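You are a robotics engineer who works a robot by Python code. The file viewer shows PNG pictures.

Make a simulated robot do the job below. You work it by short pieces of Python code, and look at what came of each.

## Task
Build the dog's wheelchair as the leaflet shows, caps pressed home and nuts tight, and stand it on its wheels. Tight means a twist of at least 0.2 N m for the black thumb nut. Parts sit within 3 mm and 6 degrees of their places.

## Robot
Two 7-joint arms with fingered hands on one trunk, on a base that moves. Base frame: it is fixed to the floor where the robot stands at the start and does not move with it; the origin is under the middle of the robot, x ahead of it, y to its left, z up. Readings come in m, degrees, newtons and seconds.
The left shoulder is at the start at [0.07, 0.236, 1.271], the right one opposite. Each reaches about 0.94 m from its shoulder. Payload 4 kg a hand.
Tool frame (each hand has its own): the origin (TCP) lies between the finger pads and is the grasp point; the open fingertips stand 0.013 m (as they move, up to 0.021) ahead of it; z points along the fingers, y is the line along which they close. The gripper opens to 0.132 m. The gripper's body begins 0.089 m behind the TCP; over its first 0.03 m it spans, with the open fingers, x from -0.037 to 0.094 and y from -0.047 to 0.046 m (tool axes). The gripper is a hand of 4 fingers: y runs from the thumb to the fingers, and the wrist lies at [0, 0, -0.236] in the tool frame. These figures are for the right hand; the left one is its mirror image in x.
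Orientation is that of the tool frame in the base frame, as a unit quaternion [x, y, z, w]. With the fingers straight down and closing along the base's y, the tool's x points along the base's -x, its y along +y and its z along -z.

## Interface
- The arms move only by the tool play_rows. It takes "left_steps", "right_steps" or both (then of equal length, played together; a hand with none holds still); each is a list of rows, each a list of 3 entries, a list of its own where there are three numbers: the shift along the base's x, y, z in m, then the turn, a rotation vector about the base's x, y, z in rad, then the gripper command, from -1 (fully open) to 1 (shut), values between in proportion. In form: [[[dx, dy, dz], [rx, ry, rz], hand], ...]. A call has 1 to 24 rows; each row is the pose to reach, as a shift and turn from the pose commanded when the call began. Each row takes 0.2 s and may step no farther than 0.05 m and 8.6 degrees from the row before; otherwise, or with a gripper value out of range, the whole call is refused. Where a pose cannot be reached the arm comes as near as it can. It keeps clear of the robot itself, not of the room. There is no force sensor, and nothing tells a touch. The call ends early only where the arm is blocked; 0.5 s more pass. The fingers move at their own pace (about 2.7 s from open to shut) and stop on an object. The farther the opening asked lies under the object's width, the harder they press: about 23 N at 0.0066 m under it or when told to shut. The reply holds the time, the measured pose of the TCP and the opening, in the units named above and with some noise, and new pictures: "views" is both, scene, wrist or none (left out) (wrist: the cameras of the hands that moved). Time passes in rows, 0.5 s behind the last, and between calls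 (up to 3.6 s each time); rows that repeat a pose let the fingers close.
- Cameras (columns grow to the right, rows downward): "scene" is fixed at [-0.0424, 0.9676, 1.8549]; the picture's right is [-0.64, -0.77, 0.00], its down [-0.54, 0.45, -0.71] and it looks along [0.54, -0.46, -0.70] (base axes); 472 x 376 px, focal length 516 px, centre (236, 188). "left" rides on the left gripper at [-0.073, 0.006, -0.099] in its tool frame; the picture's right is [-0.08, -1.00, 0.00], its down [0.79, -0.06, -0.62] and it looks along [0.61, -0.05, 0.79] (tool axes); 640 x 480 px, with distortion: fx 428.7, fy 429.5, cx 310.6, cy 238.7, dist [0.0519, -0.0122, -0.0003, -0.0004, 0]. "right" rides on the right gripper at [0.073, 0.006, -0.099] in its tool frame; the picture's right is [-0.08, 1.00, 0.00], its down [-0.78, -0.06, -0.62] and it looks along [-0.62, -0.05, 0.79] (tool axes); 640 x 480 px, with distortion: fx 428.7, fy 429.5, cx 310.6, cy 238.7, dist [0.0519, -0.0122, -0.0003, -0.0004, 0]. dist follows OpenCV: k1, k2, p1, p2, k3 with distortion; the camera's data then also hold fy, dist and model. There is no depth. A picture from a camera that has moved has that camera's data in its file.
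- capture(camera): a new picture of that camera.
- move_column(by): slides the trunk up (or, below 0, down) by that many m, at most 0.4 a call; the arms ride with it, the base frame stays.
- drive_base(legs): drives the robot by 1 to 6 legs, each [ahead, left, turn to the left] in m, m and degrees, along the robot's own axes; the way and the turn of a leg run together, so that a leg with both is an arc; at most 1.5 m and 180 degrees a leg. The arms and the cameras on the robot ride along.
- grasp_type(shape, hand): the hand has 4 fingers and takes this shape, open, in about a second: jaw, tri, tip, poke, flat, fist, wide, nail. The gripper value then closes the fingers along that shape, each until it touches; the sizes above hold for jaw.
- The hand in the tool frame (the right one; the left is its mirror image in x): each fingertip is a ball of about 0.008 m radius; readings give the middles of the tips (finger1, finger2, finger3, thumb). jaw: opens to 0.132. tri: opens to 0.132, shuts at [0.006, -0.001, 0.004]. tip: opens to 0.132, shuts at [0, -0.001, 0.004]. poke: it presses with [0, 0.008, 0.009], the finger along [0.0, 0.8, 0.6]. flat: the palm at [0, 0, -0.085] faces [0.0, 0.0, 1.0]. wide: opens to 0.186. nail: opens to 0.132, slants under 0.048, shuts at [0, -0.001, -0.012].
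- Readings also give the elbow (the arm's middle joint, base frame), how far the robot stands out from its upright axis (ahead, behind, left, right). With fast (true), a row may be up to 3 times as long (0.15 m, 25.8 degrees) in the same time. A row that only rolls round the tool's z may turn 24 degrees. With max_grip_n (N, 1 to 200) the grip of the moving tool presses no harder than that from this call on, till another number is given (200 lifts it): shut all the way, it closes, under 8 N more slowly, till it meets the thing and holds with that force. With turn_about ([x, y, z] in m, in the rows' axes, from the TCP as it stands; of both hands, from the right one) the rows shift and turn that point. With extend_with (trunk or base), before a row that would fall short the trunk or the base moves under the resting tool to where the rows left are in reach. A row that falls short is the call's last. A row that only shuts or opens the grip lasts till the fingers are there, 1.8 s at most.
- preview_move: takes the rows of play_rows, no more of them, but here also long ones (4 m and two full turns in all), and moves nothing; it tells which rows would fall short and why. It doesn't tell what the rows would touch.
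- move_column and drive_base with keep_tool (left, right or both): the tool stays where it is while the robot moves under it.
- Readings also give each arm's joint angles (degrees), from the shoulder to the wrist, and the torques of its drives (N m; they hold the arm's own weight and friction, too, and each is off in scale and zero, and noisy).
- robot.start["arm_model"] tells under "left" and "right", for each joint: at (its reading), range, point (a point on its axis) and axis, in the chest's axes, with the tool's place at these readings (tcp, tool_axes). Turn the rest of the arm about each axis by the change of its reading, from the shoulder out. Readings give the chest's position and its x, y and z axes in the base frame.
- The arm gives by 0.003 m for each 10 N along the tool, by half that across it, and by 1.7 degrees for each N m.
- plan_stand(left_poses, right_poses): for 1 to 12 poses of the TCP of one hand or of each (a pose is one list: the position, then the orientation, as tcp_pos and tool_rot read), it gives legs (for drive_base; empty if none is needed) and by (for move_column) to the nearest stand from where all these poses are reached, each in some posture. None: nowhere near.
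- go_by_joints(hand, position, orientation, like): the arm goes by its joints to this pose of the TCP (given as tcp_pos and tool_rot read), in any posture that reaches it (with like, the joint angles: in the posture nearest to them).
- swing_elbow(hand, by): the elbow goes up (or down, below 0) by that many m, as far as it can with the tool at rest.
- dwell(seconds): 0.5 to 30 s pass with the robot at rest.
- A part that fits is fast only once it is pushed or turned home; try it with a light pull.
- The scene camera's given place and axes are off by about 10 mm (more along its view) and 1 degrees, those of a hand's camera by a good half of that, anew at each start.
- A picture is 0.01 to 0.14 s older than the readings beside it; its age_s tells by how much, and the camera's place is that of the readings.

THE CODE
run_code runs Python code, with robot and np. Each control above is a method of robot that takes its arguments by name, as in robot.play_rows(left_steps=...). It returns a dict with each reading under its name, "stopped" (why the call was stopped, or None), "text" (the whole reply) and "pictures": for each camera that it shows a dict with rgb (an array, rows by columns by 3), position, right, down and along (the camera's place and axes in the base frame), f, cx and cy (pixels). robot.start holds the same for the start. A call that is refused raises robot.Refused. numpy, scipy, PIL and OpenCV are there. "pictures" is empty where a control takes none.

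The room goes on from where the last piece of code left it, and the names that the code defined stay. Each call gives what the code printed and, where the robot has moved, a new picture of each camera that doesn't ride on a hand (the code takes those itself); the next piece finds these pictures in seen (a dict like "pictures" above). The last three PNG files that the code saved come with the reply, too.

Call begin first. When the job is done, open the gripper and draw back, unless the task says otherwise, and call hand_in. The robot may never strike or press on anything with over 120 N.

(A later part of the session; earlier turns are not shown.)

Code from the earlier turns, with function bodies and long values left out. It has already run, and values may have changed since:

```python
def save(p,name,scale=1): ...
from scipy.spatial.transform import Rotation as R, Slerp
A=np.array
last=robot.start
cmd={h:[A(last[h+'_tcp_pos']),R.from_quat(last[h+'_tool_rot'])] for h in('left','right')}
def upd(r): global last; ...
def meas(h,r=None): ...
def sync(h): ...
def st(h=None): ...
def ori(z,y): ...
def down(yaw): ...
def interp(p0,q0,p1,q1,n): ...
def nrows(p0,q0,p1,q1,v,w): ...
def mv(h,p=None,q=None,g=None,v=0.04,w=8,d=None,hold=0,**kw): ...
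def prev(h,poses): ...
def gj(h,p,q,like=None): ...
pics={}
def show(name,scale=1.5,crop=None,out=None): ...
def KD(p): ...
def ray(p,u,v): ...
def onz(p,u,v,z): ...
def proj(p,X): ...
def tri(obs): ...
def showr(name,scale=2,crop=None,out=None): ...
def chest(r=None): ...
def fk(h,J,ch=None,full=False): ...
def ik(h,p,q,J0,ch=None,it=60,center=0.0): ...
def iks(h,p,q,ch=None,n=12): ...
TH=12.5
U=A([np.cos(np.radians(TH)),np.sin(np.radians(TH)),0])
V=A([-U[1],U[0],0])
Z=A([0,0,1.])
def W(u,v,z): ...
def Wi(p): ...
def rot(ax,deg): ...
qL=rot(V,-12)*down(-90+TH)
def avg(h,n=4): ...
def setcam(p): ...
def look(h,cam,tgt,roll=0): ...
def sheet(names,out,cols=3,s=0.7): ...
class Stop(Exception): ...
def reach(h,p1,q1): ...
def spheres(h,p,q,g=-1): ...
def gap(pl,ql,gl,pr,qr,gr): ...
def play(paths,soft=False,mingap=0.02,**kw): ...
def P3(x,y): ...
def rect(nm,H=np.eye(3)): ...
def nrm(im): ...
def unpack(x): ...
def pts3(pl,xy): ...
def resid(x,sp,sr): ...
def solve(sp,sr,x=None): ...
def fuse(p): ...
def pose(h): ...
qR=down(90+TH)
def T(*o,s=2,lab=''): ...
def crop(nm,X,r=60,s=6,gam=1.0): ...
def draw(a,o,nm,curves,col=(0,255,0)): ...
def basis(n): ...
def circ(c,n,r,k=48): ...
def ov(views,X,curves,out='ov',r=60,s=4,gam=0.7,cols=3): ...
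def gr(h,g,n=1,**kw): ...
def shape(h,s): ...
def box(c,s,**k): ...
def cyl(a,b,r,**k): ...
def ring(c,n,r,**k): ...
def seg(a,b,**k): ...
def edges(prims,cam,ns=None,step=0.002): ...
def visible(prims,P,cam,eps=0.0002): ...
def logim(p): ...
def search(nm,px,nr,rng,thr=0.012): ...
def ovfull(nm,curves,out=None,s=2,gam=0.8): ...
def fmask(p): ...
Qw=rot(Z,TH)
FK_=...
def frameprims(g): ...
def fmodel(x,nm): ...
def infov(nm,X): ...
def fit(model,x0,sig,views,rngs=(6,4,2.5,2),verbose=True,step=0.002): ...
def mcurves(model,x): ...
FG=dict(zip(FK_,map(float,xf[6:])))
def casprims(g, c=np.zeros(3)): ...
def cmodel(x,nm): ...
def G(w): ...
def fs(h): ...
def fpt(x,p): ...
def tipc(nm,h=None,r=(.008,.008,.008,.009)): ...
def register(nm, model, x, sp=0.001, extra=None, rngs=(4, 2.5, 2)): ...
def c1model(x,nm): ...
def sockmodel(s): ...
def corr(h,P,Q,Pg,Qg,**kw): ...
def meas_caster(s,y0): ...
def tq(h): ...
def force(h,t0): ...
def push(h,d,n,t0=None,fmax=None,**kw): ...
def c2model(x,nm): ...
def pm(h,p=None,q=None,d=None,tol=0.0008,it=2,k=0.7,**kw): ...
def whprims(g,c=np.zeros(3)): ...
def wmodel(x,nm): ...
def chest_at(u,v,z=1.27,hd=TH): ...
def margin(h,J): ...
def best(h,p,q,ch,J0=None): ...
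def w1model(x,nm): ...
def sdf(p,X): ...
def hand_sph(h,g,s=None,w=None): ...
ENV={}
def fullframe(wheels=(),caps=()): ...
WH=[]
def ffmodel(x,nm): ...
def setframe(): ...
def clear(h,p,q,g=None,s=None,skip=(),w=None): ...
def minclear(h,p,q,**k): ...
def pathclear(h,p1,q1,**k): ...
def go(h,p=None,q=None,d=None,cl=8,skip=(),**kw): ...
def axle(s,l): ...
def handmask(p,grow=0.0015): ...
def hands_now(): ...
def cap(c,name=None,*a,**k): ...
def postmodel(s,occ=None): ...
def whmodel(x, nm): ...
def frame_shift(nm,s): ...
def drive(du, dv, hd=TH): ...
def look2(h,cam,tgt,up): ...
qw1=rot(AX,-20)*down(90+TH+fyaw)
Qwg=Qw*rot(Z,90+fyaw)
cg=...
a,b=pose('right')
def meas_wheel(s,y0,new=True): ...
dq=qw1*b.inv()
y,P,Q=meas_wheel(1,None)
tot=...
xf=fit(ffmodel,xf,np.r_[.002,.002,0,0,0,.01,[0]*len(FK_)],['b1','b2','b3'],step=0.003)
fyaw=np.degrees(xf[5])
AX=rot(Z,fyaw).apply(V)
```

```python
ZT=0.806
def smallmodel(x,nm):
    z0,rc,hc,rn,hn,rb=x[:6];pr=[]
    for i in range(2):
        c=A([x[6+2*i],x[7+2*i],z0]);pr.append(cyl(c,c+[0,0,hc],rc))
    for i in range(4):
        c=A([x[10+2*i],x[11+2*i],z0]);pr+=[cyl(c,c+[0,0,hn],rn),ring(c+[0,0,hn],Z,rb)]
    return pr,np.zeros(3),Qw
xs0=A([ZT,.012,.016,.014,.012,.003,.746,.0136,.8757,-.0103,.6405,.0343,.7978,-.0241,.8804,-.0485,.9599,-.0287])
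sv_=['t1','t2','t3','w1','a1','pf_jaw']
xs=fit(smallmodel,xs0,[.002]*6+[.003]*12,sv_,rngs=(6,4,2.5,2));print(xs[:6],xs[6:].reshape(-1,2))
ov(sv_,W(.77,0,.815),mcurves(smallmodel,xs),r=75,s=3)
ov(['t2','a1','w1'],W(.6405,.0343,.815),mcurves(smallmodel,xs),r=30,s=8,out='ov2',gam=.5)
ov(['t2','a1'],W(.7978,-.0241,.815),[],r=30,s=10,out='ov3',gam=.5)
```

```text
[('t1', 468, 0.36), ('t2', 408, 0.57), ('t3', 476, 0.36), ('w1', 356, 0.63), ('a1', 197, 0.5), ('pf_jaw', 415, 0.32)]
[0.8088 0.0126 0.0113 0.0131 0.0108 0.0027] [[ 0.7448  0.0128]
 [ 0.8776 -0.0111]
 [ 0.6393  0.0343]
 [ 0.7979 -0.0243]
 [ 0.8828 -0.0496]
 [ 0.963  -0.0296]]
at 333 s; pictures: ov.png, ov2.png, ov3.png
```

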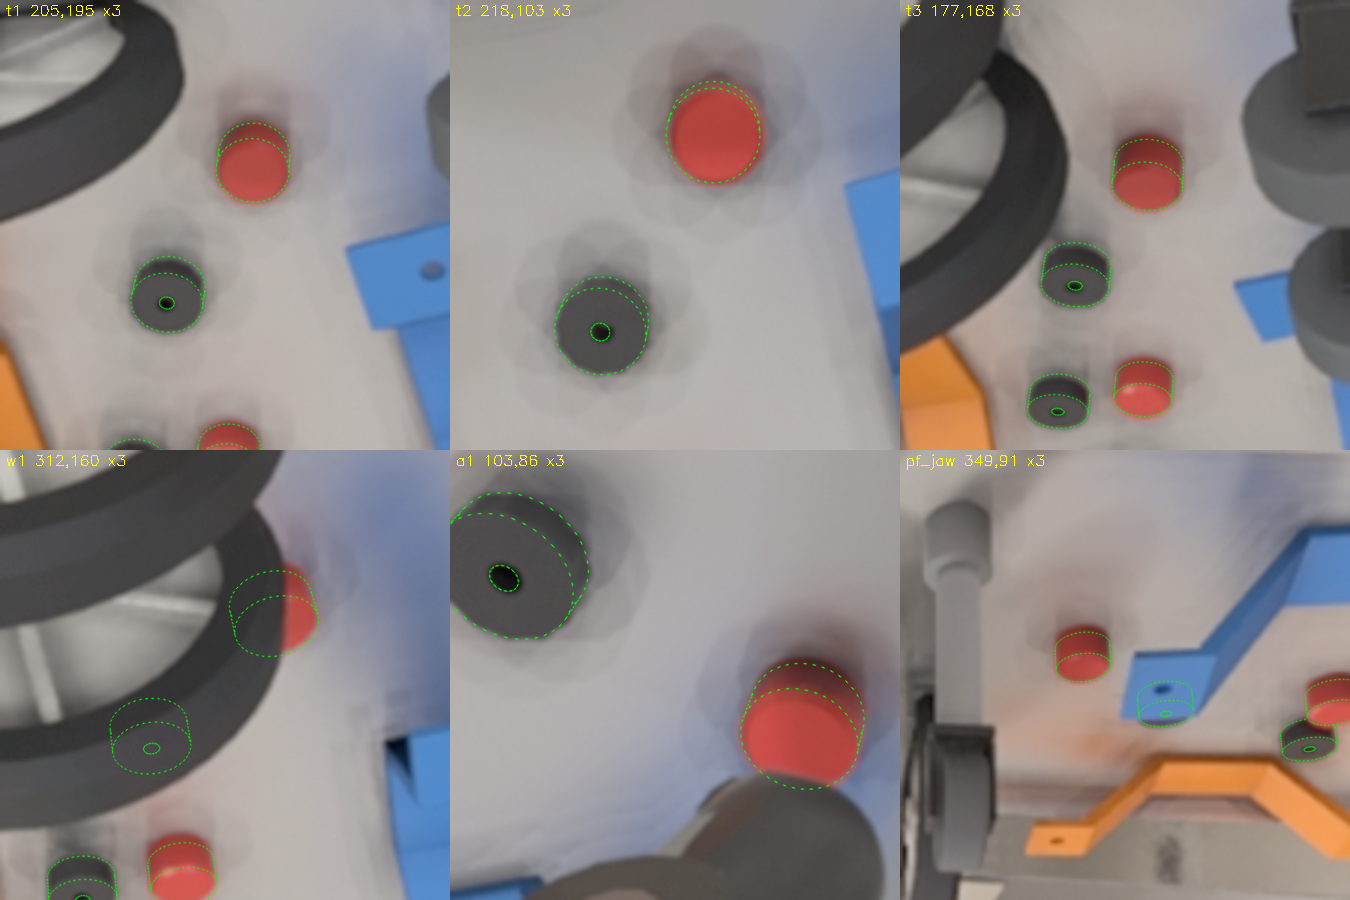

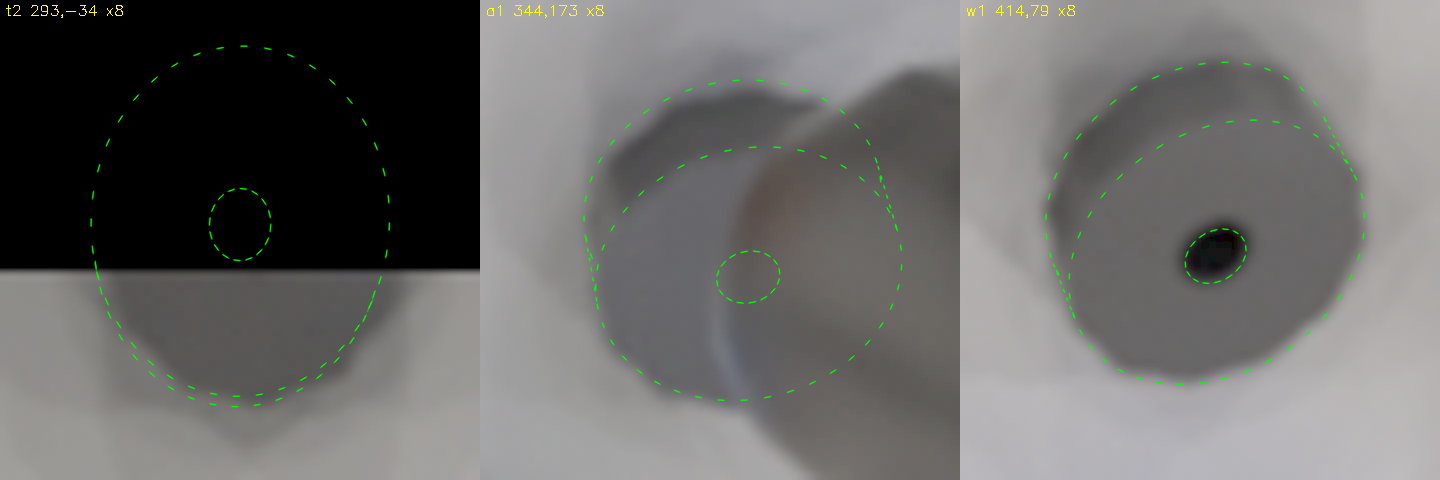

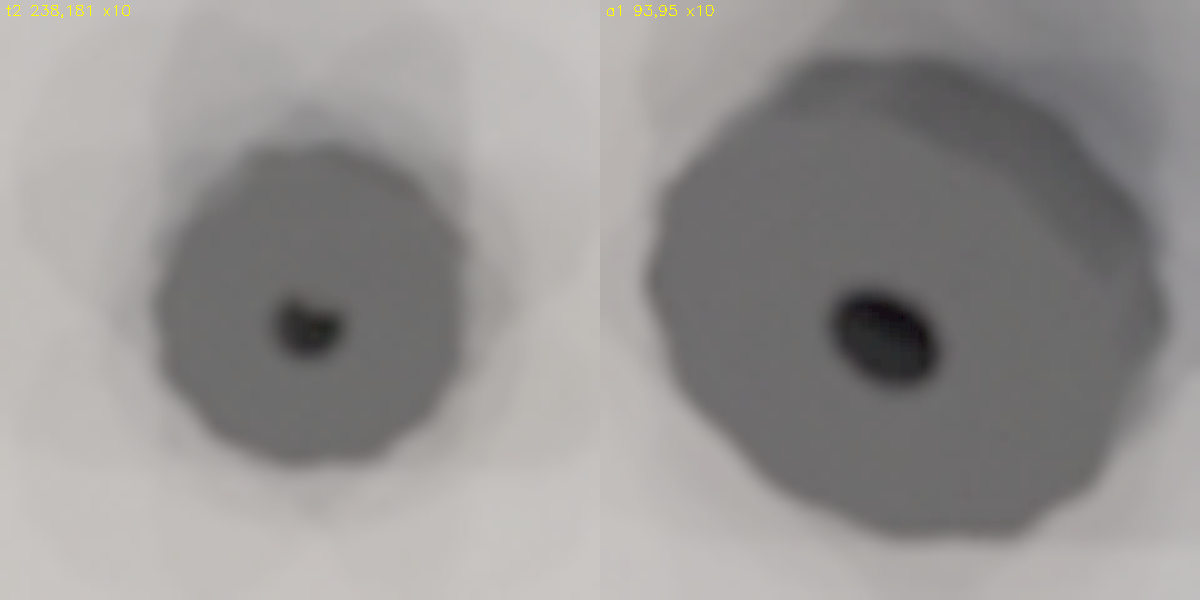

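```python
KG=dict(r=.0125,h=.014);ZT=0.8075
caps=[W(xs[6],xs[7],ZT),W(xs[8],xs[9],ZT)];nuts=[W(xs[10+2*i],xs[11+2*i],ZT) for i in range(4)]
print('bin',Wi(onz('s0',1330/3,790/3,0.0)),Wi(onz('s0',1300/3,690/3,0.05)),'leg',Wi(onz('s0',990/3,905/3,0)))
for cz in(1.27,1.17,1.10):
    ch=chest_at(0.155,0.05,cz)
    for yaw in(-90,-135,180):
        q=down(yaw+TH);print(cz,'L pick yaw',yaw,*best('left',caps[0]+[0,0,.014],q,ch),minclear('left',caps[0]+[0,0,.014],q,g=G(.036),s='tip',skip=('tray','table')))
    for yaw in(90,135,180):
        q=down(yaw+TH);print(cz,'R pick yaw',yaw,*best('right',caps[1]+[0,0,.014],q,ch),minclear('right',caps[1]+[0,0,.014],q,g=G(.036),s='tip',skip=('tray','table')))
for cz in(1.27,1.17):
  ch=chest_at(0.155,0.367,cz)
  for ro in(0,45,90,135,180,-45,-90):
    q=rot(AX,-ro)*ori(AX,U);p=axle(-1,0.06);S=iks('right',p,q,ch,n=6)
    print(cz,'R place roll',ro,'y',Wi(q.apply([0,1,0])).round(1),[(round(o[0]),o[1].round()) for o in S[:2]],minclear('right',p,q,g=G(.025),s='tip',skip=('frame',)))
```

```text
bin [ 0.2595 -0.7188  0.    ] [ 0.3669 -0.8279  0.05  ] leg [ 0.557  -0.2309  0.    ]
1.27 L pick yaw -90 e 0.000 m   9 [  80.   -7. -102.   45.  -75.    1.   53.] ('blue', np.float64(-10.8))
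1.27 L pick yaw -135 e 0.000 m   9 [  81.   -7. -104.   46.  -75.    2.    9.] ('blue', np.float64(-9.9))
1.27 L pick yaw 180 e 0.000 m  10 [  81.   -7. -104.   46.  -74.    3.  -35.] ('blue', np.float64(25.7))
1.27 R pick yaw 90 e 0.176 m   1 [  84.  -15. -146.   18.  -30.   62.   77.] ('blue', np.float64(-33.9))
1.27 R pick yaw 135 e 0.175 m   1 [  84.  -15. -146.   18.  -30.   62.   32.] ('blue', np.float64(-27.4))
1.27 R pick yaw 180 e 0.175 m   1 [  84.  -15. -146.   18.  -30.   61.  -13.] ('blue', np.float64(27.0))
1.17 L pick yaw -90 e 0.000 m  10 [  96.   -5. -111.   59.  -74.   17.   65.] ('blue', np.float64(-10.8))
1.17 L pick yaw -135 e 0.000 m  11 [  97.   -5. -113.   60.  -73.   18.   21.] ('blue', np.float64(-9.9))
1.17 L pick yaw 180 e 0.000 m  11 [  97.   -5. -113.   60.  -73.   18.  -24.] ('blue', np.float64(25.7))
1.17 R pick yaw 90 e 0.108 m   1 [  94.  -15. -146.   25.  -46.   61.   64.] ('blue', np.float64(-33.9))
1.17 R pick yaw 135 e 0.108 m   1 [  94.  -15. -146.   25.  -46.   61.   19.] ('blue', np.float64(-27.4))
1.17 R pick yaw 180 e 0.108 m   1 [  94.  -15. -146.   25.  -46.   61.  -26.] ('blue', np.float64(27.0))
1.1 L pick yaw -90 e 0.000 m  11 [ 106.   -5. -115.   64.  -73.   26.   68.] ('blue', np.float64(-10.8))
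1.1 L pick yaw -135 e 0.000 m  12 [ 107.   -5. -116.   64.  -72.   27.   24.] ('blue', np.float64(-9.9))
1.1 L pick yaw 180 e 0.000 m  12 [ 107.   -5. -116.   64.  -72.   27.  -21.] ('blue', np.float64(25.7))
1.1 R pick yaw 90 e 0.102 m   1 [ 102.  -15. -146.   29.  -50.   65.   62.] ('blue', np.float64(-33.9))
1.1 R pick yaw 135 e 0.101 m   1 [ 102.  -15. -146.   29.  -50.   65.   17.] ('blue', np.float64(-27.4))
1.1 R pick yaw 180 e 0.101 m   1 [ 102.  -15. -146.   29.  -50.   65.  -28.] ('blue', np.float64(27.0))
1.27 R place roll 0 y [1. 0. 0.] [(35, array([ 58.,  36., -77.,  47., -49.,  75., 109.])), (13, array([  54.,   28.,  -99.,   31.,   71.,   82., -149.]))] ('blue', np.float64(28.0))
1.27 R place roll 45 y [0.7 0.  0.7] [(40, array([ 58.,  39., -79.,  52., -34.,  75.,  76.]))] ('blue', np.float64(19.2))
1.27 R place roll 90 y [-0. -0.  1.] [(40, array([ 58.,  41., -84.,  56., -19.,  75.,  44.])), (40, array([ 58.,  39., -79.,  52., -34.,  75.,  31.]))] ('blue', np.float64(23.1))
1.27 R place roll 135 y [-0.7 -0.   0.7] [(40, array([ 58.,  39., -79.,  52., -36.,  75., -15.])), (40, array([ 58.,  42., -90.,  57.,  -2.,  75.,  12.]))] ('blue', np.float64(18.9))
1.27 R place roll 180 y [-1. -0.  0.] [(40, array([ 57.,  40., -80.,  53., -32.,  75., -57.])), (40, array([ 59.,  42., -91.,  57.,   3.,  75., -29.]))] ('blue', np.float64(-0.6))
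1.27 R place roll -45 y [ 0.7  0.  -0.7] [(31, array([  58.,   35., -104.,   45.,   53.,   76., -123.])), (23, array([ 60.,  33., -77.,  40., -61.,  77., 142.]))] ('blue', np.float64(18.9))
1.27 R place roll -90 y [ 0. -0. -1.] [(40, array([  59.,   39., -101.,   53.,   34.,   75.,  -95.])), (40, array([  59.,   41.,  -95.,   56.,   12.,   75., -112.]))] ('tray', np.float64(17.1))
1.17 R place roll 0 y [1. 0. 0.] [(28, array([ 57.,  44., -59.,  64., -56.,  64., 117.])), (11, array([  77.,   43., -123.,   63.,   59.,   63., -161.]))] ('blue', np.float64(28.0))
1.17 R place roll 45 y [0.7 0.  0.7] [(43, array([ 59.,  47., -67.,  68., -41.,  66.,  82.]))] ('blue', np.float64(19.2))
1.17 R place roll 90 y [-0. -0.  1.] [(48, array([ 61.,  49., -75.,  71., -26.,  67.,  48.]))] ('blue', np.float64(23.1))
1.17 R place roll 135 y [-0.7 -0.   0.7] [(48, array([ 59.,  48., -70.,  70., -36.,  67.,  -3.])), (47, array([ 63.,  50., -81.,  72., -16.,  68.,  11.]))] ('blue', np.float64(18.9))
1.17 R place roll 180 y [-1. -0.  0.] [(47, array([ 64.,  50., -83.,  72., -12.,  68., -32.])), (45, array([ 59.,  47., -68.,  69., -39.,  66., -51.]))] ('blue', np.float64(-0.6))
1.17 R place roll -45 y [ 0.7  0.  -0.7] [(34, array([  75.,   47., -113.,   69.,   40.,   66., -130.])), (25, array([  77.,   44., -122.,   64.,   58.,   63., -117.]))] ('blue', np.float64(18.9))
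1.17 R place roll -90 y [ 0. -0. -1.] [(47, array([  65.,   51.,  -87.,   73.,   -6.,   68., -118.])), (47, array([  71.,   50., -100.,   72.,   17.,   68., -101.]))] ('tray', np.float64(17.1))
at 333 s; pictures: none, as the robot has not moved
```

```python
fs('left')
go('left',d=W(-0.05,0.10,0.06))
p,q=look2('left',W(0.22,1.02,0.98),W(0.62,0.45,0.25),Z);print(Wi(p),Wi(q.apply([0,0,1])),reach('left',p,q),minclear('left',p,q),pathclear('left',p,q))
p,q=look2('left',W(0.25,1.10,0.98),W(0.62,0.65,0.25),Z);print(Wi(p),Wi(q.apply([0,0,1])),reach('left',p,q),minclear('left',p,q),pathclear('left',p,q))
p,q=look2('right',W(0.28,-0.05,1.0),W(0.62,0.25,0.25),Z);print(Wi(p),Wi(q.apply([0,0,1])),reach('right',p,q),minclear('right',p,q),pathclear('right',p,q))
```

```text
[0.2677 0.9524 0.8885] [ 0.0557 -0.0786 -0.9954] (True, 'every row is in reach') ('table', np.float64(135.3)) ('table', np.float64(100.8))
[0.2974 1.0427 0.8816] [ 0.0056 -0.006  -1.    ] (True, 'every row is in reach') ('table', np.float64(109.8)) ('table', np.float64(88.2))
[ 0.3258 -0.0098  0.8928] [-0.0906 -0.0806 -0.9926] (False, 'right hand would fall short: row 1 (row 1: joint 3, 4, 5 at its end (1 is at the shoulder); short by 0.211 m and 18.0 degrees; another posture of the arm reaches the last pose; with extend_with the robot looks for a place from which the rows are in reach)') ('table', np.float64(102.9)) ('frame', np.float64(-9.2))
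at 335 s; pictures: scene
```

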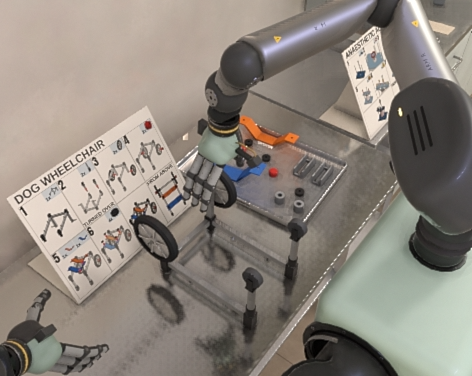

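```python
p,q=look2('left',W(0.22,1.02,0.98),W(0.62,0.45,0.25),Z)
go('left',p+[0,0,0.08],q,v=0.035);go('left',p,q,hold=2)
cap('left','u1',2)
floor=[A([W(u,v,0.0) for v in np.linspace(-0.6,0.9,30)]) for u in(0.45,0.55,0.65)]
ovfull('u1',floor)
```

```text
Traceback (most recent call last):
  File "code70", line 3, in <module>
    go('left',p+[0,0,0.08],q,v=0.035);go('left',p,q,hold=2)
    ~~^^^^^^^^^^^^^^^^^^^^^^^^^^^^^^^
  File "code50", line 66, in go
    if not ok: raise Stop('NOT IN REACH '+t)
               ^^^^^^^^^^^^^^^^^^^^^^^^^^^^^
Stop: NOT IN REACH left hand would fall short: row 1 (row 1: joint 4, 5 at its end (1 is at the shoulder); short by 0.144 m and 19.0 degrees; the last pose is in reach with the trunk moved by 0.1 m; with extend_with the robot looks for a place from which the rows are in reach)
at 335 s; pictures: scene
```

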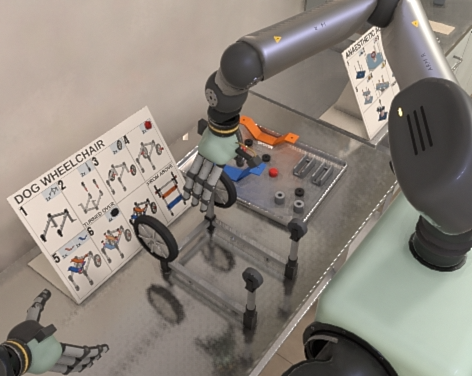

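```python
go('left',p,q,v=0.03,hold=2,cl=60)
cap('left','u1',2)
floor=[A([W(u,v,0.0) for v in np.linspace(-0.6,0.9,30)]) for u in(0.45,0.55,0.65)]
ovfull('u1',floor);st('left')
```

```text
left t 339.1 p [0.055  0.991  0.8875] dp [-0.1878  3.2469 -1.041 ] dr [ 0.22  0.36 -0.12] w 0.1319 J [78.7, 137.5, -106.1, 142.8, -65.2, -9.3, -58.3]
at 339 s; pictures: scene, u1.png, o_u1.png
```

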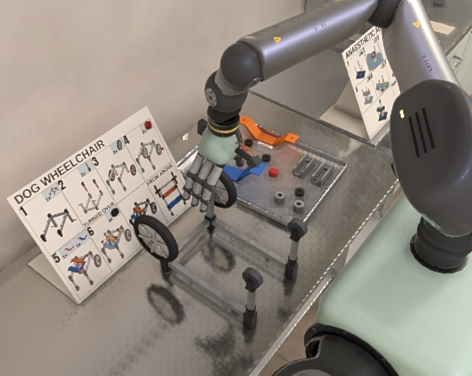

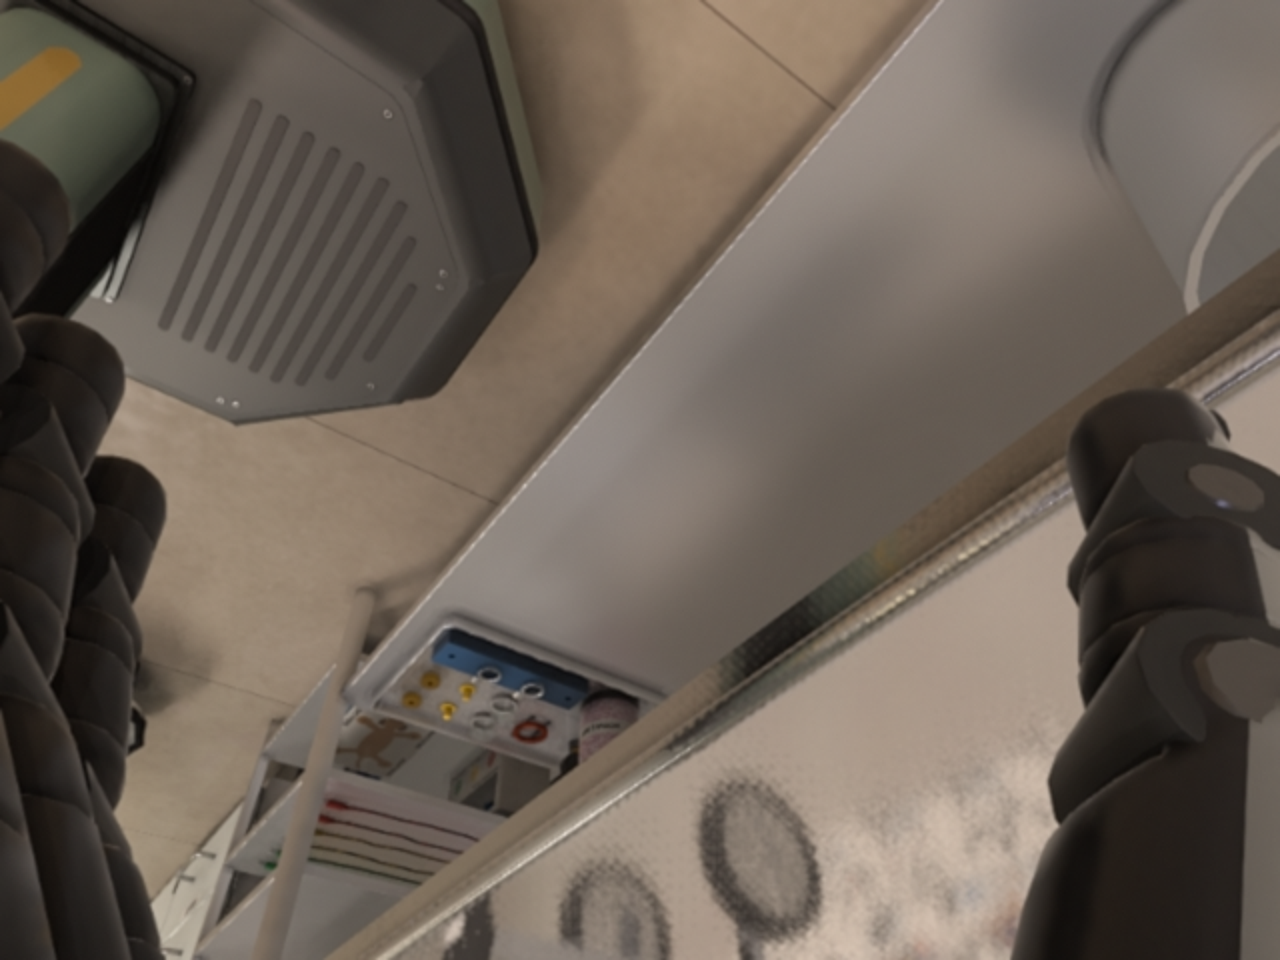

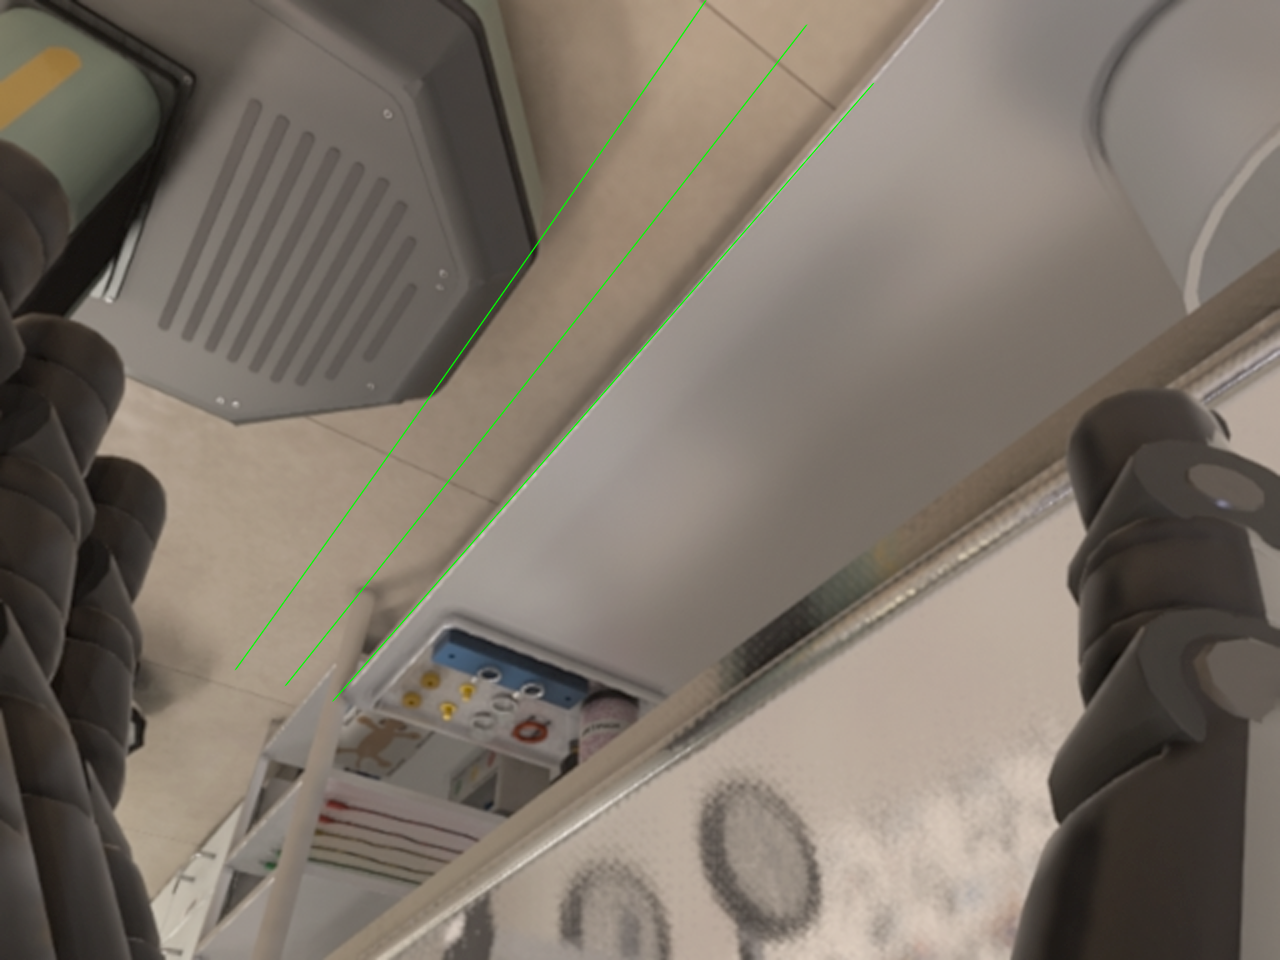

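```python
Qt=Qw*rot(Z,4.3)
def T2(nm,u,v,z): return Wi(onz(nm,(u+.5)/2-.5,(v+.5)/2-.5,z))
print('tray corners',[T2('t1',*a,0.822) for a in[(165,225),(868,105),(885,812),(410,862)]])
print('rack',T2('w1',490,210,0.835),T2('w1',722,178,0.835),T(('w1',490,212),('t3',172,293)),T(('w1',722,180),('t3',368,268)))
ENV['tray']=([box([0.2,0,-0.001],[0.42,0.31,0.013]),box([-0.008,0,0.008],[0.012,0.31,0.026]),box([0.408,0,0.008],[0.012,0.31,0.026]),box([0.2,0.15,0.008],[0.42,0.012,0.026]),box([0.2,-0.15,0.008],[0.42,0.012,0.026])],W(0.585,-0.012,0.802),Qt)
ENV['racks']=([box([0,0,0.014],[0.032,0.08,0.028]),box([0.06,0,0.014],[0.032,0.08,0.028])],W(0.6264,-0.0679,ZT),Qt)
ENV['stands']=([cyl([0,0,0],[0,0,.022],.014),cyl([0.0595,0,0],[0.0595,0,.022],.014)],W(0.6101,0.0861,ZT),Qt)
for i,n in enumerate(nuts):ENV['nut%d'%i]=([cyl([0,0,0],[0,0,.011],.0135)],n,Qw)
for i,n in enumerate(caps):ENV['cap%d'%i]=([cyl([0,0,0],[0,0,.014],.0125)],n,Qw)
print(W(*T2('t1',165,225,.822)),[Wi(ENV['tray'][1]+Qt.apply(a)) for a in[(-.014,-.156,0),(-.014,.156,0),(.414,.156,0),(.414,-.156,0)]])
go('left',W(0.45,0.95,1.00),rot(U,-15)*down(200+TH),v=0.035)
go('left',W(0.62,0.72,1.12),rot(V,-10)*down(200+TH),v=0.035)
go('right',W(0.60,0.28,1.12),rot(V,-10)*down(135+TH))
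drive(0.22,0.05)
st()
```

```text
tray corners [array([ 0.5918, -0.1504,  0.822 ]), array([0.5676, 0.1508, 0.822 ]), array([0.9804, 0.1824, 0.822 ]), array([ 1.0036, -0.1249,  0.822 ])]
 [ 0.6136 -0.1075  0.8381] [0.3, 0.3]
 [ 0.614  -0.0284  0.8285] [0.7, 0.7]
rack [ 0.6142 -0.108   0.835 ] [ 0.6092 -0.0293  0.835 ] [0.6223 0.0279 0.8381] [0.6056 0.1052 0.8285]
[ 0.6103 -0.0187  0.822 ] [array([ 0.5827, -0.1686,  0.802 ]), array([0.5593, 0.1425, 0.802 ]), array([0.9861, 0.1746, 0.802 ]), array([ 1.0095, -0.1365,  0.802 ])]
stopped None base [0.2183 0.0463] 12.7
left t 349.3 p [0.613  0.4083 1.1167] dp [ 0.4897 -0.2224  0.1746] dr [-0.03 -0.02 -0.02] w 0.1319 J [-32.4, 140.2, 46.4, 126.3, -62.2, 22.8, 8.5]
right t 349.3 p [ 0.6907 -0.026   1.1189] dp [ 0.6386 -0.231   0.5842] dr [ 0.04 -0.08  0.01] w 0.1313 J [141.2, 45.7, -121.8, 129.9, -71.7, 20.9, 34.3]
at 349 s; pictures: scene
```

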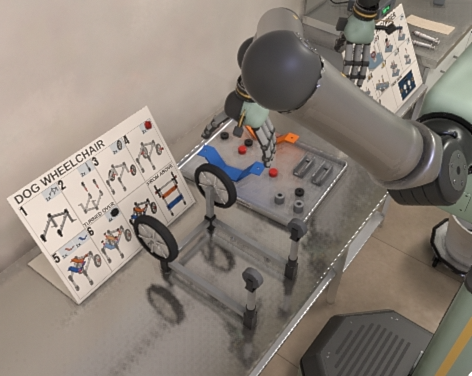

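```python
ENV['tray']=(ENV['tray'][0],W(0.590,0.002,0.802),Qt)
qc=down(187+TH)
go('left',d=[0,0,0.08])
p=W(0.72,0.22,1.19);S=iks('left',p,qc,n=14)
for o in S: print(round(o[0]),o[1].round(),Wi(o[2]))
Jl=[o[1] for o in S if o[1][2]<-50][0]
gj('left',p,qc,like=Jl)
shape('left','tip');gr('left',G(0.038))
print(clear('left',caps[0]+[0,0,.014],qc))
prev('left',[(caps[0]+[0,0,.1],qc),(caps[0]+[0,0,.014],qc)])
```

```text
3 [ 138.   30. -119.  102.  -81.   40.  -19.] [0.5066 0.4239 1.5019]
Traceback (most recent call last):
  File "code73", line 8, in <module>
    gj('left',p,qc,like=Jl)
    ~~^^^^^^^^^^^^^^^^^^^^^
  File "code2", line 68, in gj
    r=upd(robot.go_by_joints(hand=h,position=list(map(float,p)),orientation=list(map(float,q.as_quat())),**kw))
          ~~~~~~~~~~~~~~~~~~^^^^^^^^^^^^^^^^^^^^^^^^^^^^^^^^^^^^^^^^^^^^^^^^^^^^^^^^^^^^^^^^^^^^^^^^^^^^^^^^^^
Refused: it found no way there; nothing moved
at 351 s; pictures: scene
```

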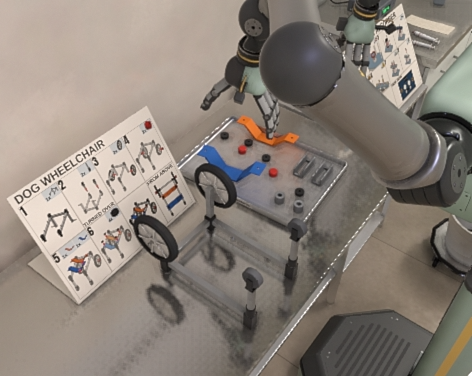

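```python
fs('left')
go('left',W(0.70,0.42,1.17),qL)
st('left')
done=False
for p,q in[(W(0.72,0.42,1.17),qL),(W(0.74,0.40,1.15),qL),(W(0.74,0.36,1.17),qc),(W(0.70,0.48,1.15),qL)]:
    S=[o for o in iks('left',p,q,n=14) if o[1][2]<-50]
    if not S: continue
    try:
        gj('left',p,q,like=S[0][1]);done=True;break
    except robot.Refused as e: print(e)
print(done)
```

```text
left t 353.9 p [0.5912 0.5624 1.1708] dp [-1.3026  0.8479  0.8   ] dr [-0.01 -0.12 -0.15] w 0.1319 J [-13.3, 127.3, 26.9, 116.4, -70.4, 27.6, 48.0]
left t 360.4 p [0.6118 0.5662 1.1703] dp [-0.2285  0.3192  0.3   ] dr [-0.04  0.1  -0.15] w 0.1319 J [149.3, 59.2, -130.6, 110.4, -84.0, 21.5, 43.7]
True
at 360 s; pictures: scene
```

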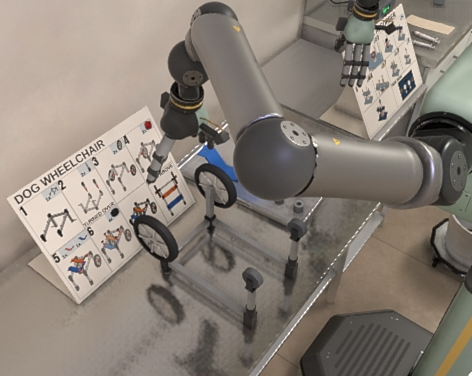

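```python
go('left',W(0.74,0.10,1.10),down(220+TH))
shape('left','tip');gr('left',G(0.038))
print({k:round(v*1000) for k,v in clear('left',caps[0]+[0,0,.014],qc).items()})
go('left',caps[0]+[0,0,.16],qc)
pm('left',caps[0]+[0,0,.06],qc,v=0.025)
cap('left','a1',sv=False)
def capmodel(x,nm): return [cyl([0,0,0],[0,0,x[3]],x[4])],W(*x[:3]),Qw
k1=fit(capmodel,np.r_[Wi(caps[0]),KG['h'],KG['r']],[.002,.002,.001,.001,.0005],['a1','t1','t2','t3','pf_jaw']);print(k1)
k2=fit(capmodel,k1,[.002,.002,0,0,0],['a1']);print(k2)
ovfull('a1',mcurves(capmodel,k2)('a1')+tipc('a1'))
```

```text
{'table': 7, 'wall': 253, 'leaflet': 201, 'tray': 1, 'blue': 21, 'orange': 97, 'frame': 128, 'racks': -1, 'stands': 47, 'nut0': 6, 'nut1': 25, 'nut2': 97, 'nut3': 157, 'cap0': 6, 'cap1': 76}
left at [0.744  0.0119 0.8672] err [-0.8 -0.9 -0.3] [-0.13 -0.09 -0.09] J [102.9, -3.6, -128.5, 83.1, -52.0, 17.0, 4.9]
[('a1', 51, 0.75), ('t1', 71, 0.31), ('t2', 70, 0.96), ('t3', 72, 0.16), ('pf_jaw', 73, 0.31)]
[0.7447 0.0129 0.8066 0.0138 0.0125]
[('a1', 72, 0.51)]
[0.7435 0.0122 0.8066 0.0138 0.0125]
at 372 s; pictures: scene, o_a1.png
```

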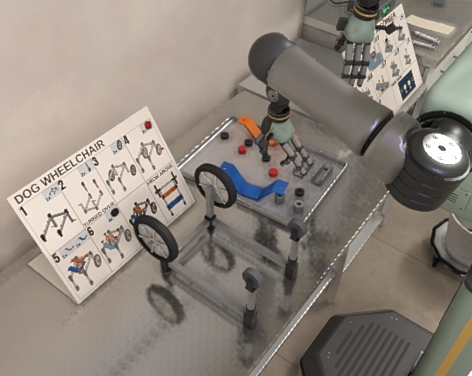

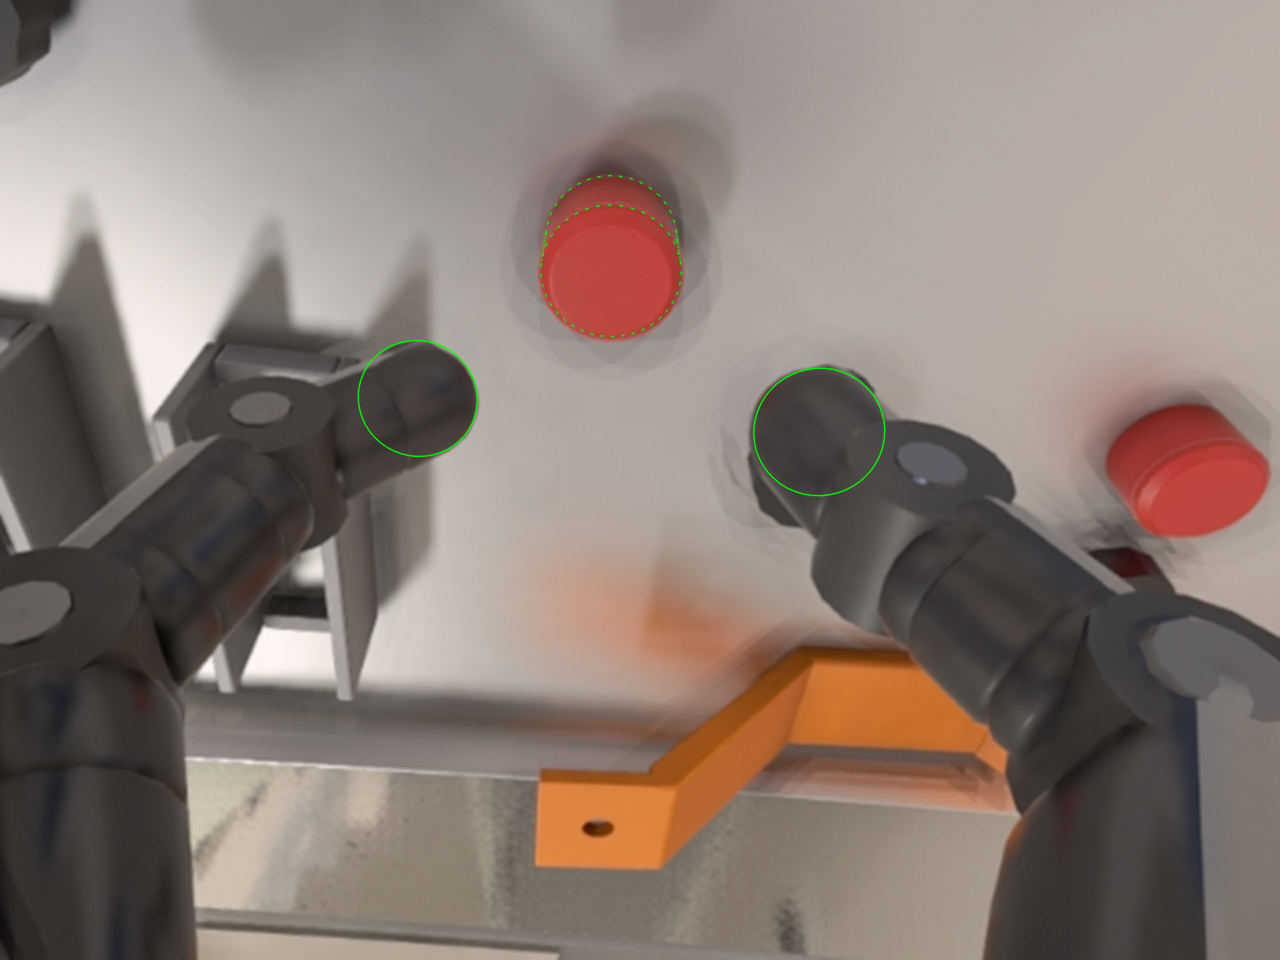

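```python
ZT=0.807
qc=down(182+TH);ck=W(0.7440,0.0125,ZT)
print({k:round(v*1000) for k,v in clear('left',ck+[0,0,.0135],qc).items()})
pm('left',ck+[0,0,.022],qc,v=0.012,cl=2)
t0=tq('left')
t0=push('left',[0,0,-0.002],4)
cap('left','a2',sv=False)
print(gr('left',G(0.027)))
print(gr('left',1.0,max_grip_n=8),A(last['left_fingertips']))
cap('left','a3',sv=False)
sheet(['a2','a3'],'sheet',2,1)
```

```text
{'table': 6, 'wall': 253, 'leaflet': 196, 'tray': 0, 'blue': 25, 'orange': 94, 'frame': 126, 'racks': 4, 'stands': 39, 'nut0': 5, 'nut1': 23, 'nut2': 95, 'nut3': 156, 'cap0': 6, 'cap1': 75}
left at [0.7427 0.0118 0.8281] err [-1.3 -0.7 -0.9] [ 0.22 -0.05  0.13] J [97.7, -4.7, -129.4, 79.3, -51.7, 14.1, -1.7]
0 [0.7427 0.012  0.8261] lag [-1.3 -0.5 -0.9] F [0. 0. 0.] w 0.0375 tips z [-12.0, 5.1, -9.9, 3.7]
1 [0.7427 0.0117 0.824 ] lag [-1.3 -0.8 -1. ] F [-0.9  0.7  1.8] w 0.0375 tips z [-12.0, 5.1, -9.9, 3.7]
2 [0.7437 0.0115 0.8223] lag [-0.3 -1.  -0.7] F [-0.2 -0.1  0.3] w 0.0375 tips z [-12.0, 5.1, -9.9, 3.7]
3 [0.7428 0.0122 0.8209] lag [-1.2 -0.3 -0.1] F [-0.4 -0.2  0.3] w 0.0375 tips z [-12.0, 5.1, -9.9, 3.7]
0.0248
0.0236 [[-0.0229  0.0891 -0.0012]
 [ 0.      0.0166  0.0045]
 [ 0.0234  0.0788  0.0036]
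 [ 0.     -0.0209  0.003 ]]
at 381 s; pictures: scene, sheet.png
```

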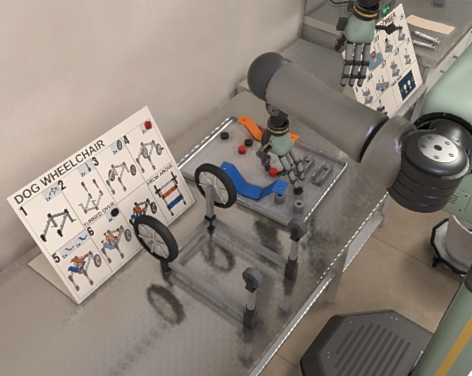

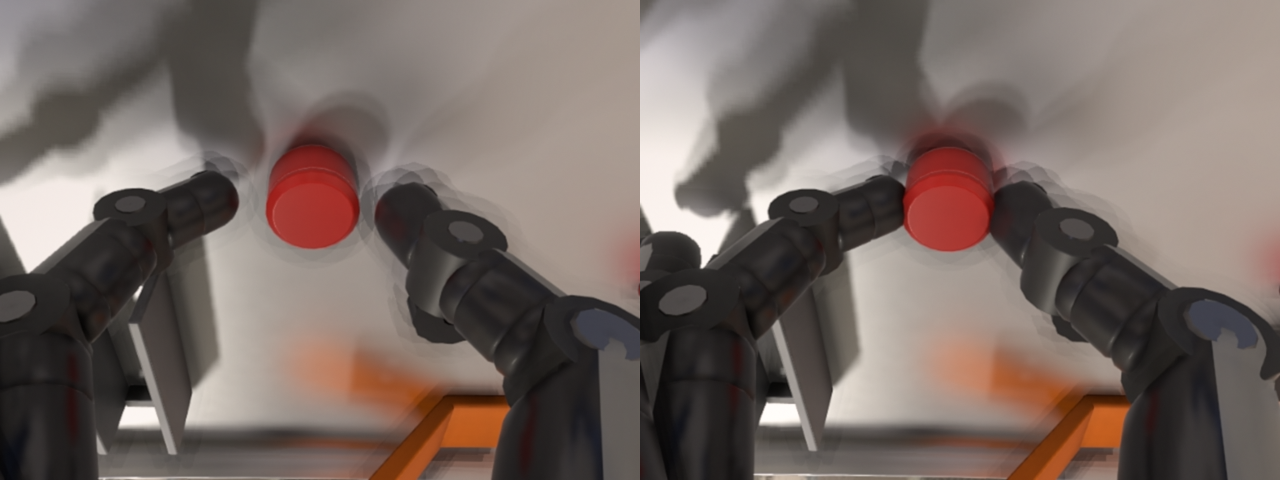

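```python
mv('left',d=[0,0,0.04],v=0.008)
del ENV['cap0']
print(gr('left',1.0,max_grip_n=200),A(last['left_fingertips']))
cap('left','a4',sv=False)
def heldcap(x,nm):
    # pose in the tool frame of hand x_hand; origin at the open face, z toward the open end
    P,Q=pics[nm]['hold'];c=0.0018
    pr=[cyl([0,0,0],[0,0,-KG['h']+c],KG['r']),ring([0,0,-KG['h']],[0,0,1],KG['r']-c)]
    return pr,P+Q.apply(x[:3]),Q*R.from_rotvec(x[3:6])
pics['a4']['hold']=pics['a4']['pose']
kl=fit(heldcap,[0,-0.001,0.0138,0,0,0],[.002,.002,.0005,.03,.03,0],['a4']);print(kl)
ov(['a4'],pics['a4']['pose'][0],mcurves(heldcap,kl)('a4')+tipc('a4'),r=90,s=5)
show('a4',2)
```

```text
0.0222 [[-0.0229  0.0823  0.0019]
 [ 0.0001  0.0157  0.0037]
 [ 0.0228  0.0778  0.0028]
 [-0.0007 -0.0203  0.0035]]
[('a4', 39, 0.53)]
[ 0.0001 -0.001   0.0137  0.0034 -0.0051  0.    ]
at 383 s; pictures: scene, ov.png, a4.png
```

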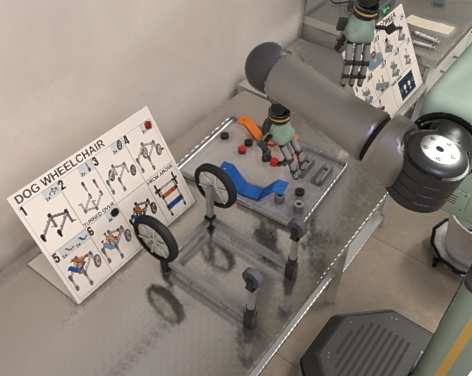

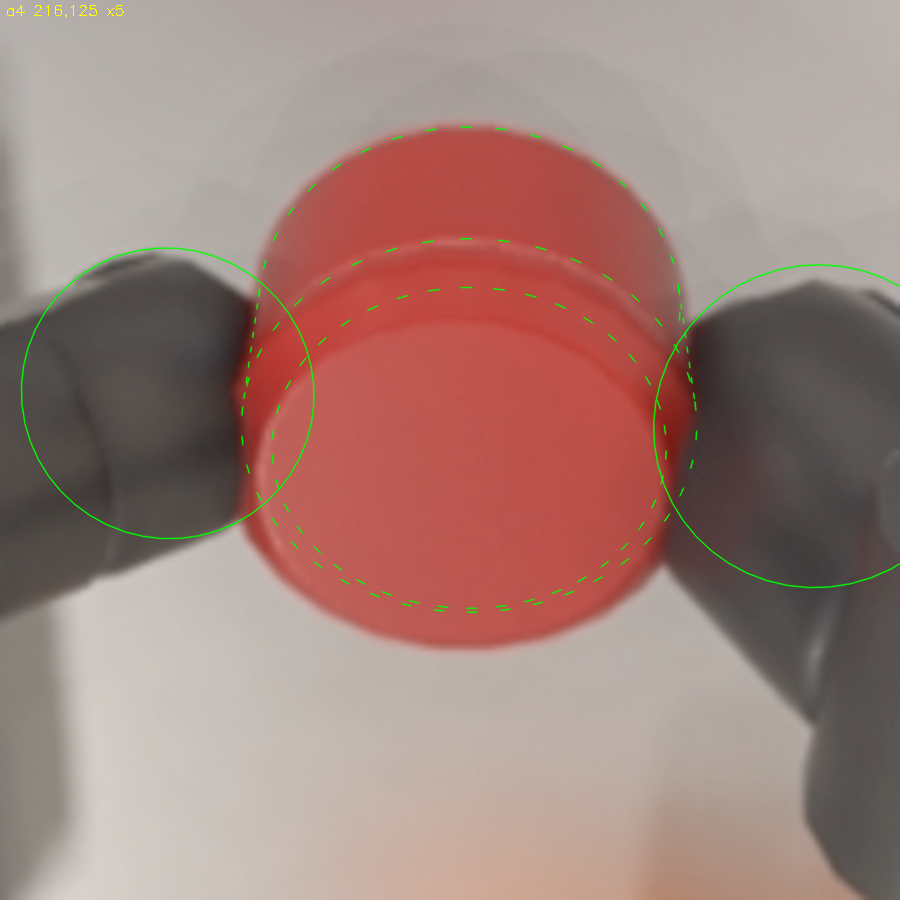

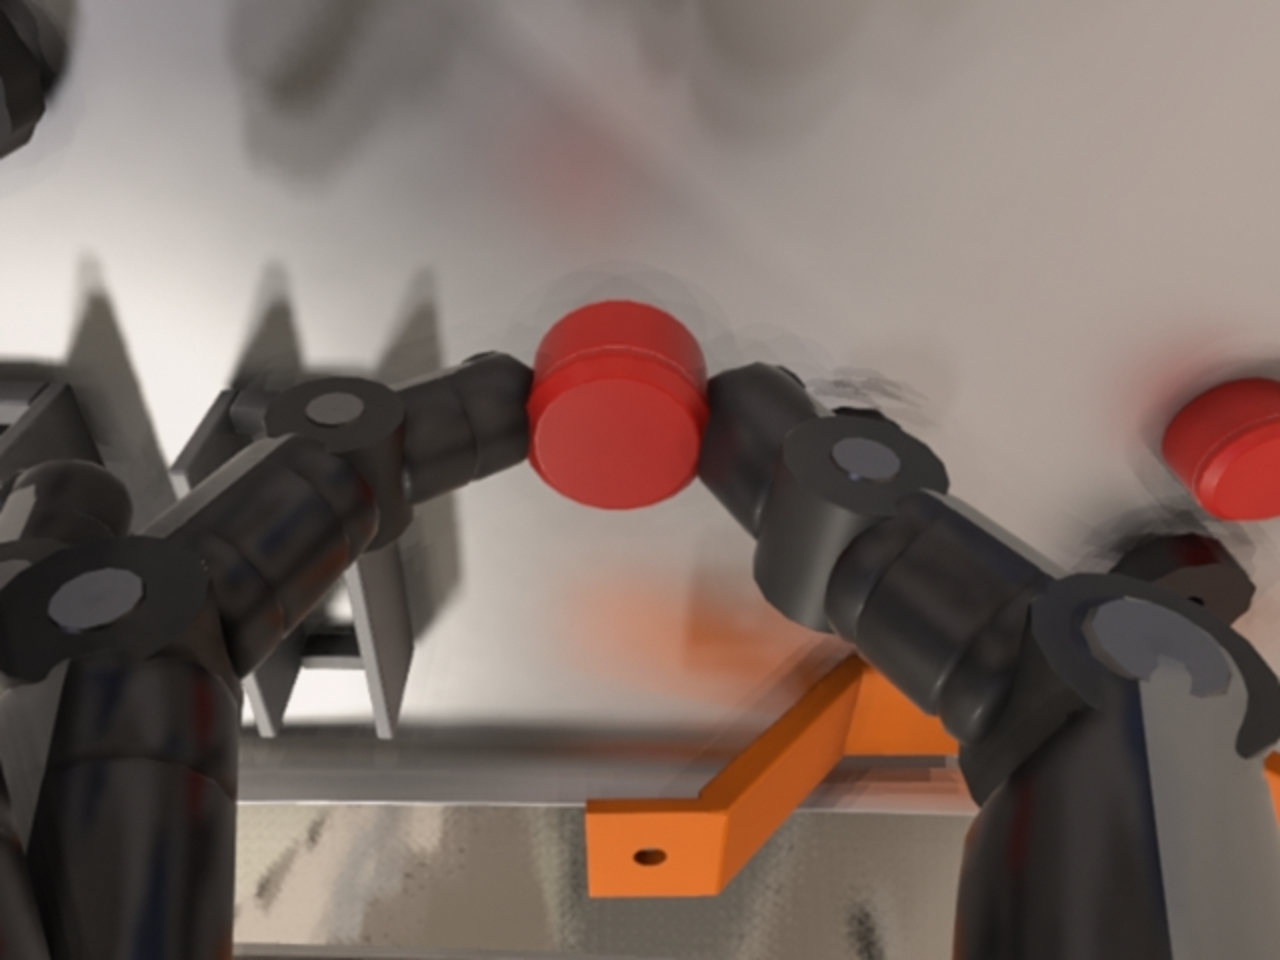

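```python
qcl=ori(-AX,Z);qcr=ori(AX,Z)
go('left',d=[0,0,0.16],v=0.03)
go('left',W(0.74,0.10,1.12),rot(U,-40)*down(215+TH),v=0.03,w=6)
go('left',W(0.74,0.12,1.14),qcl,v=0.03,w=6)
st('left')
tg_=cmd['left'][0]
p,q=look2('right',tg_+W(-0.10,-0.20,0.04),tg_,Z);print(Wi(p),Wi(q.apply([0,0,1])),reach('right',p,q),gap(*cmd['left'],1,p,q,-1))
```

```text
left t 391.1 p [0.6953 0.2771 1.1396] dp [-1.1863 -0.2208 -0.4   ] dr [0.07 0.09 0.07] w 0.0224 J [67.5, 63.6, -82.0, 106.5, -5.2, 47.0, 70.6]
[0.6942 0.0279 1.1551] [ 0.2981  0.5952 -0.7462] (True, 'every row is in reach') 0.069027157626736
at 391 s; pictures: scene
```

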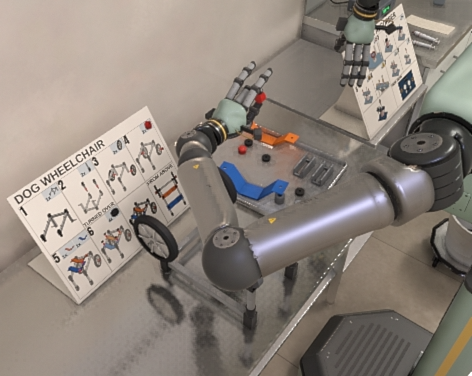

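```python
def elb():
    for h in('left','right'):print(h,'elbow',Wi(last[h+'_elbow']))
elb()
go('right',p,q,v=0.025,hold=2)
cap('right','k1',sv=False);cap('left','k2',sv=False)
pics['k1']['hold']=pics['k2']['hold']=pics['k2']['pose'];pics['k1']['mask']=None;pics['k2']['mask']=None
ov(['k1'],pics['k2']['pose'][0],mcurves(heldcap,kl),r=60,s=8)
```

```text
left elbow [0.455  0.5763 1.212 ]
right elbow [ 0.4661 -0.4216  1.4685]
at 394 s; pictures: scene, ov.png
```

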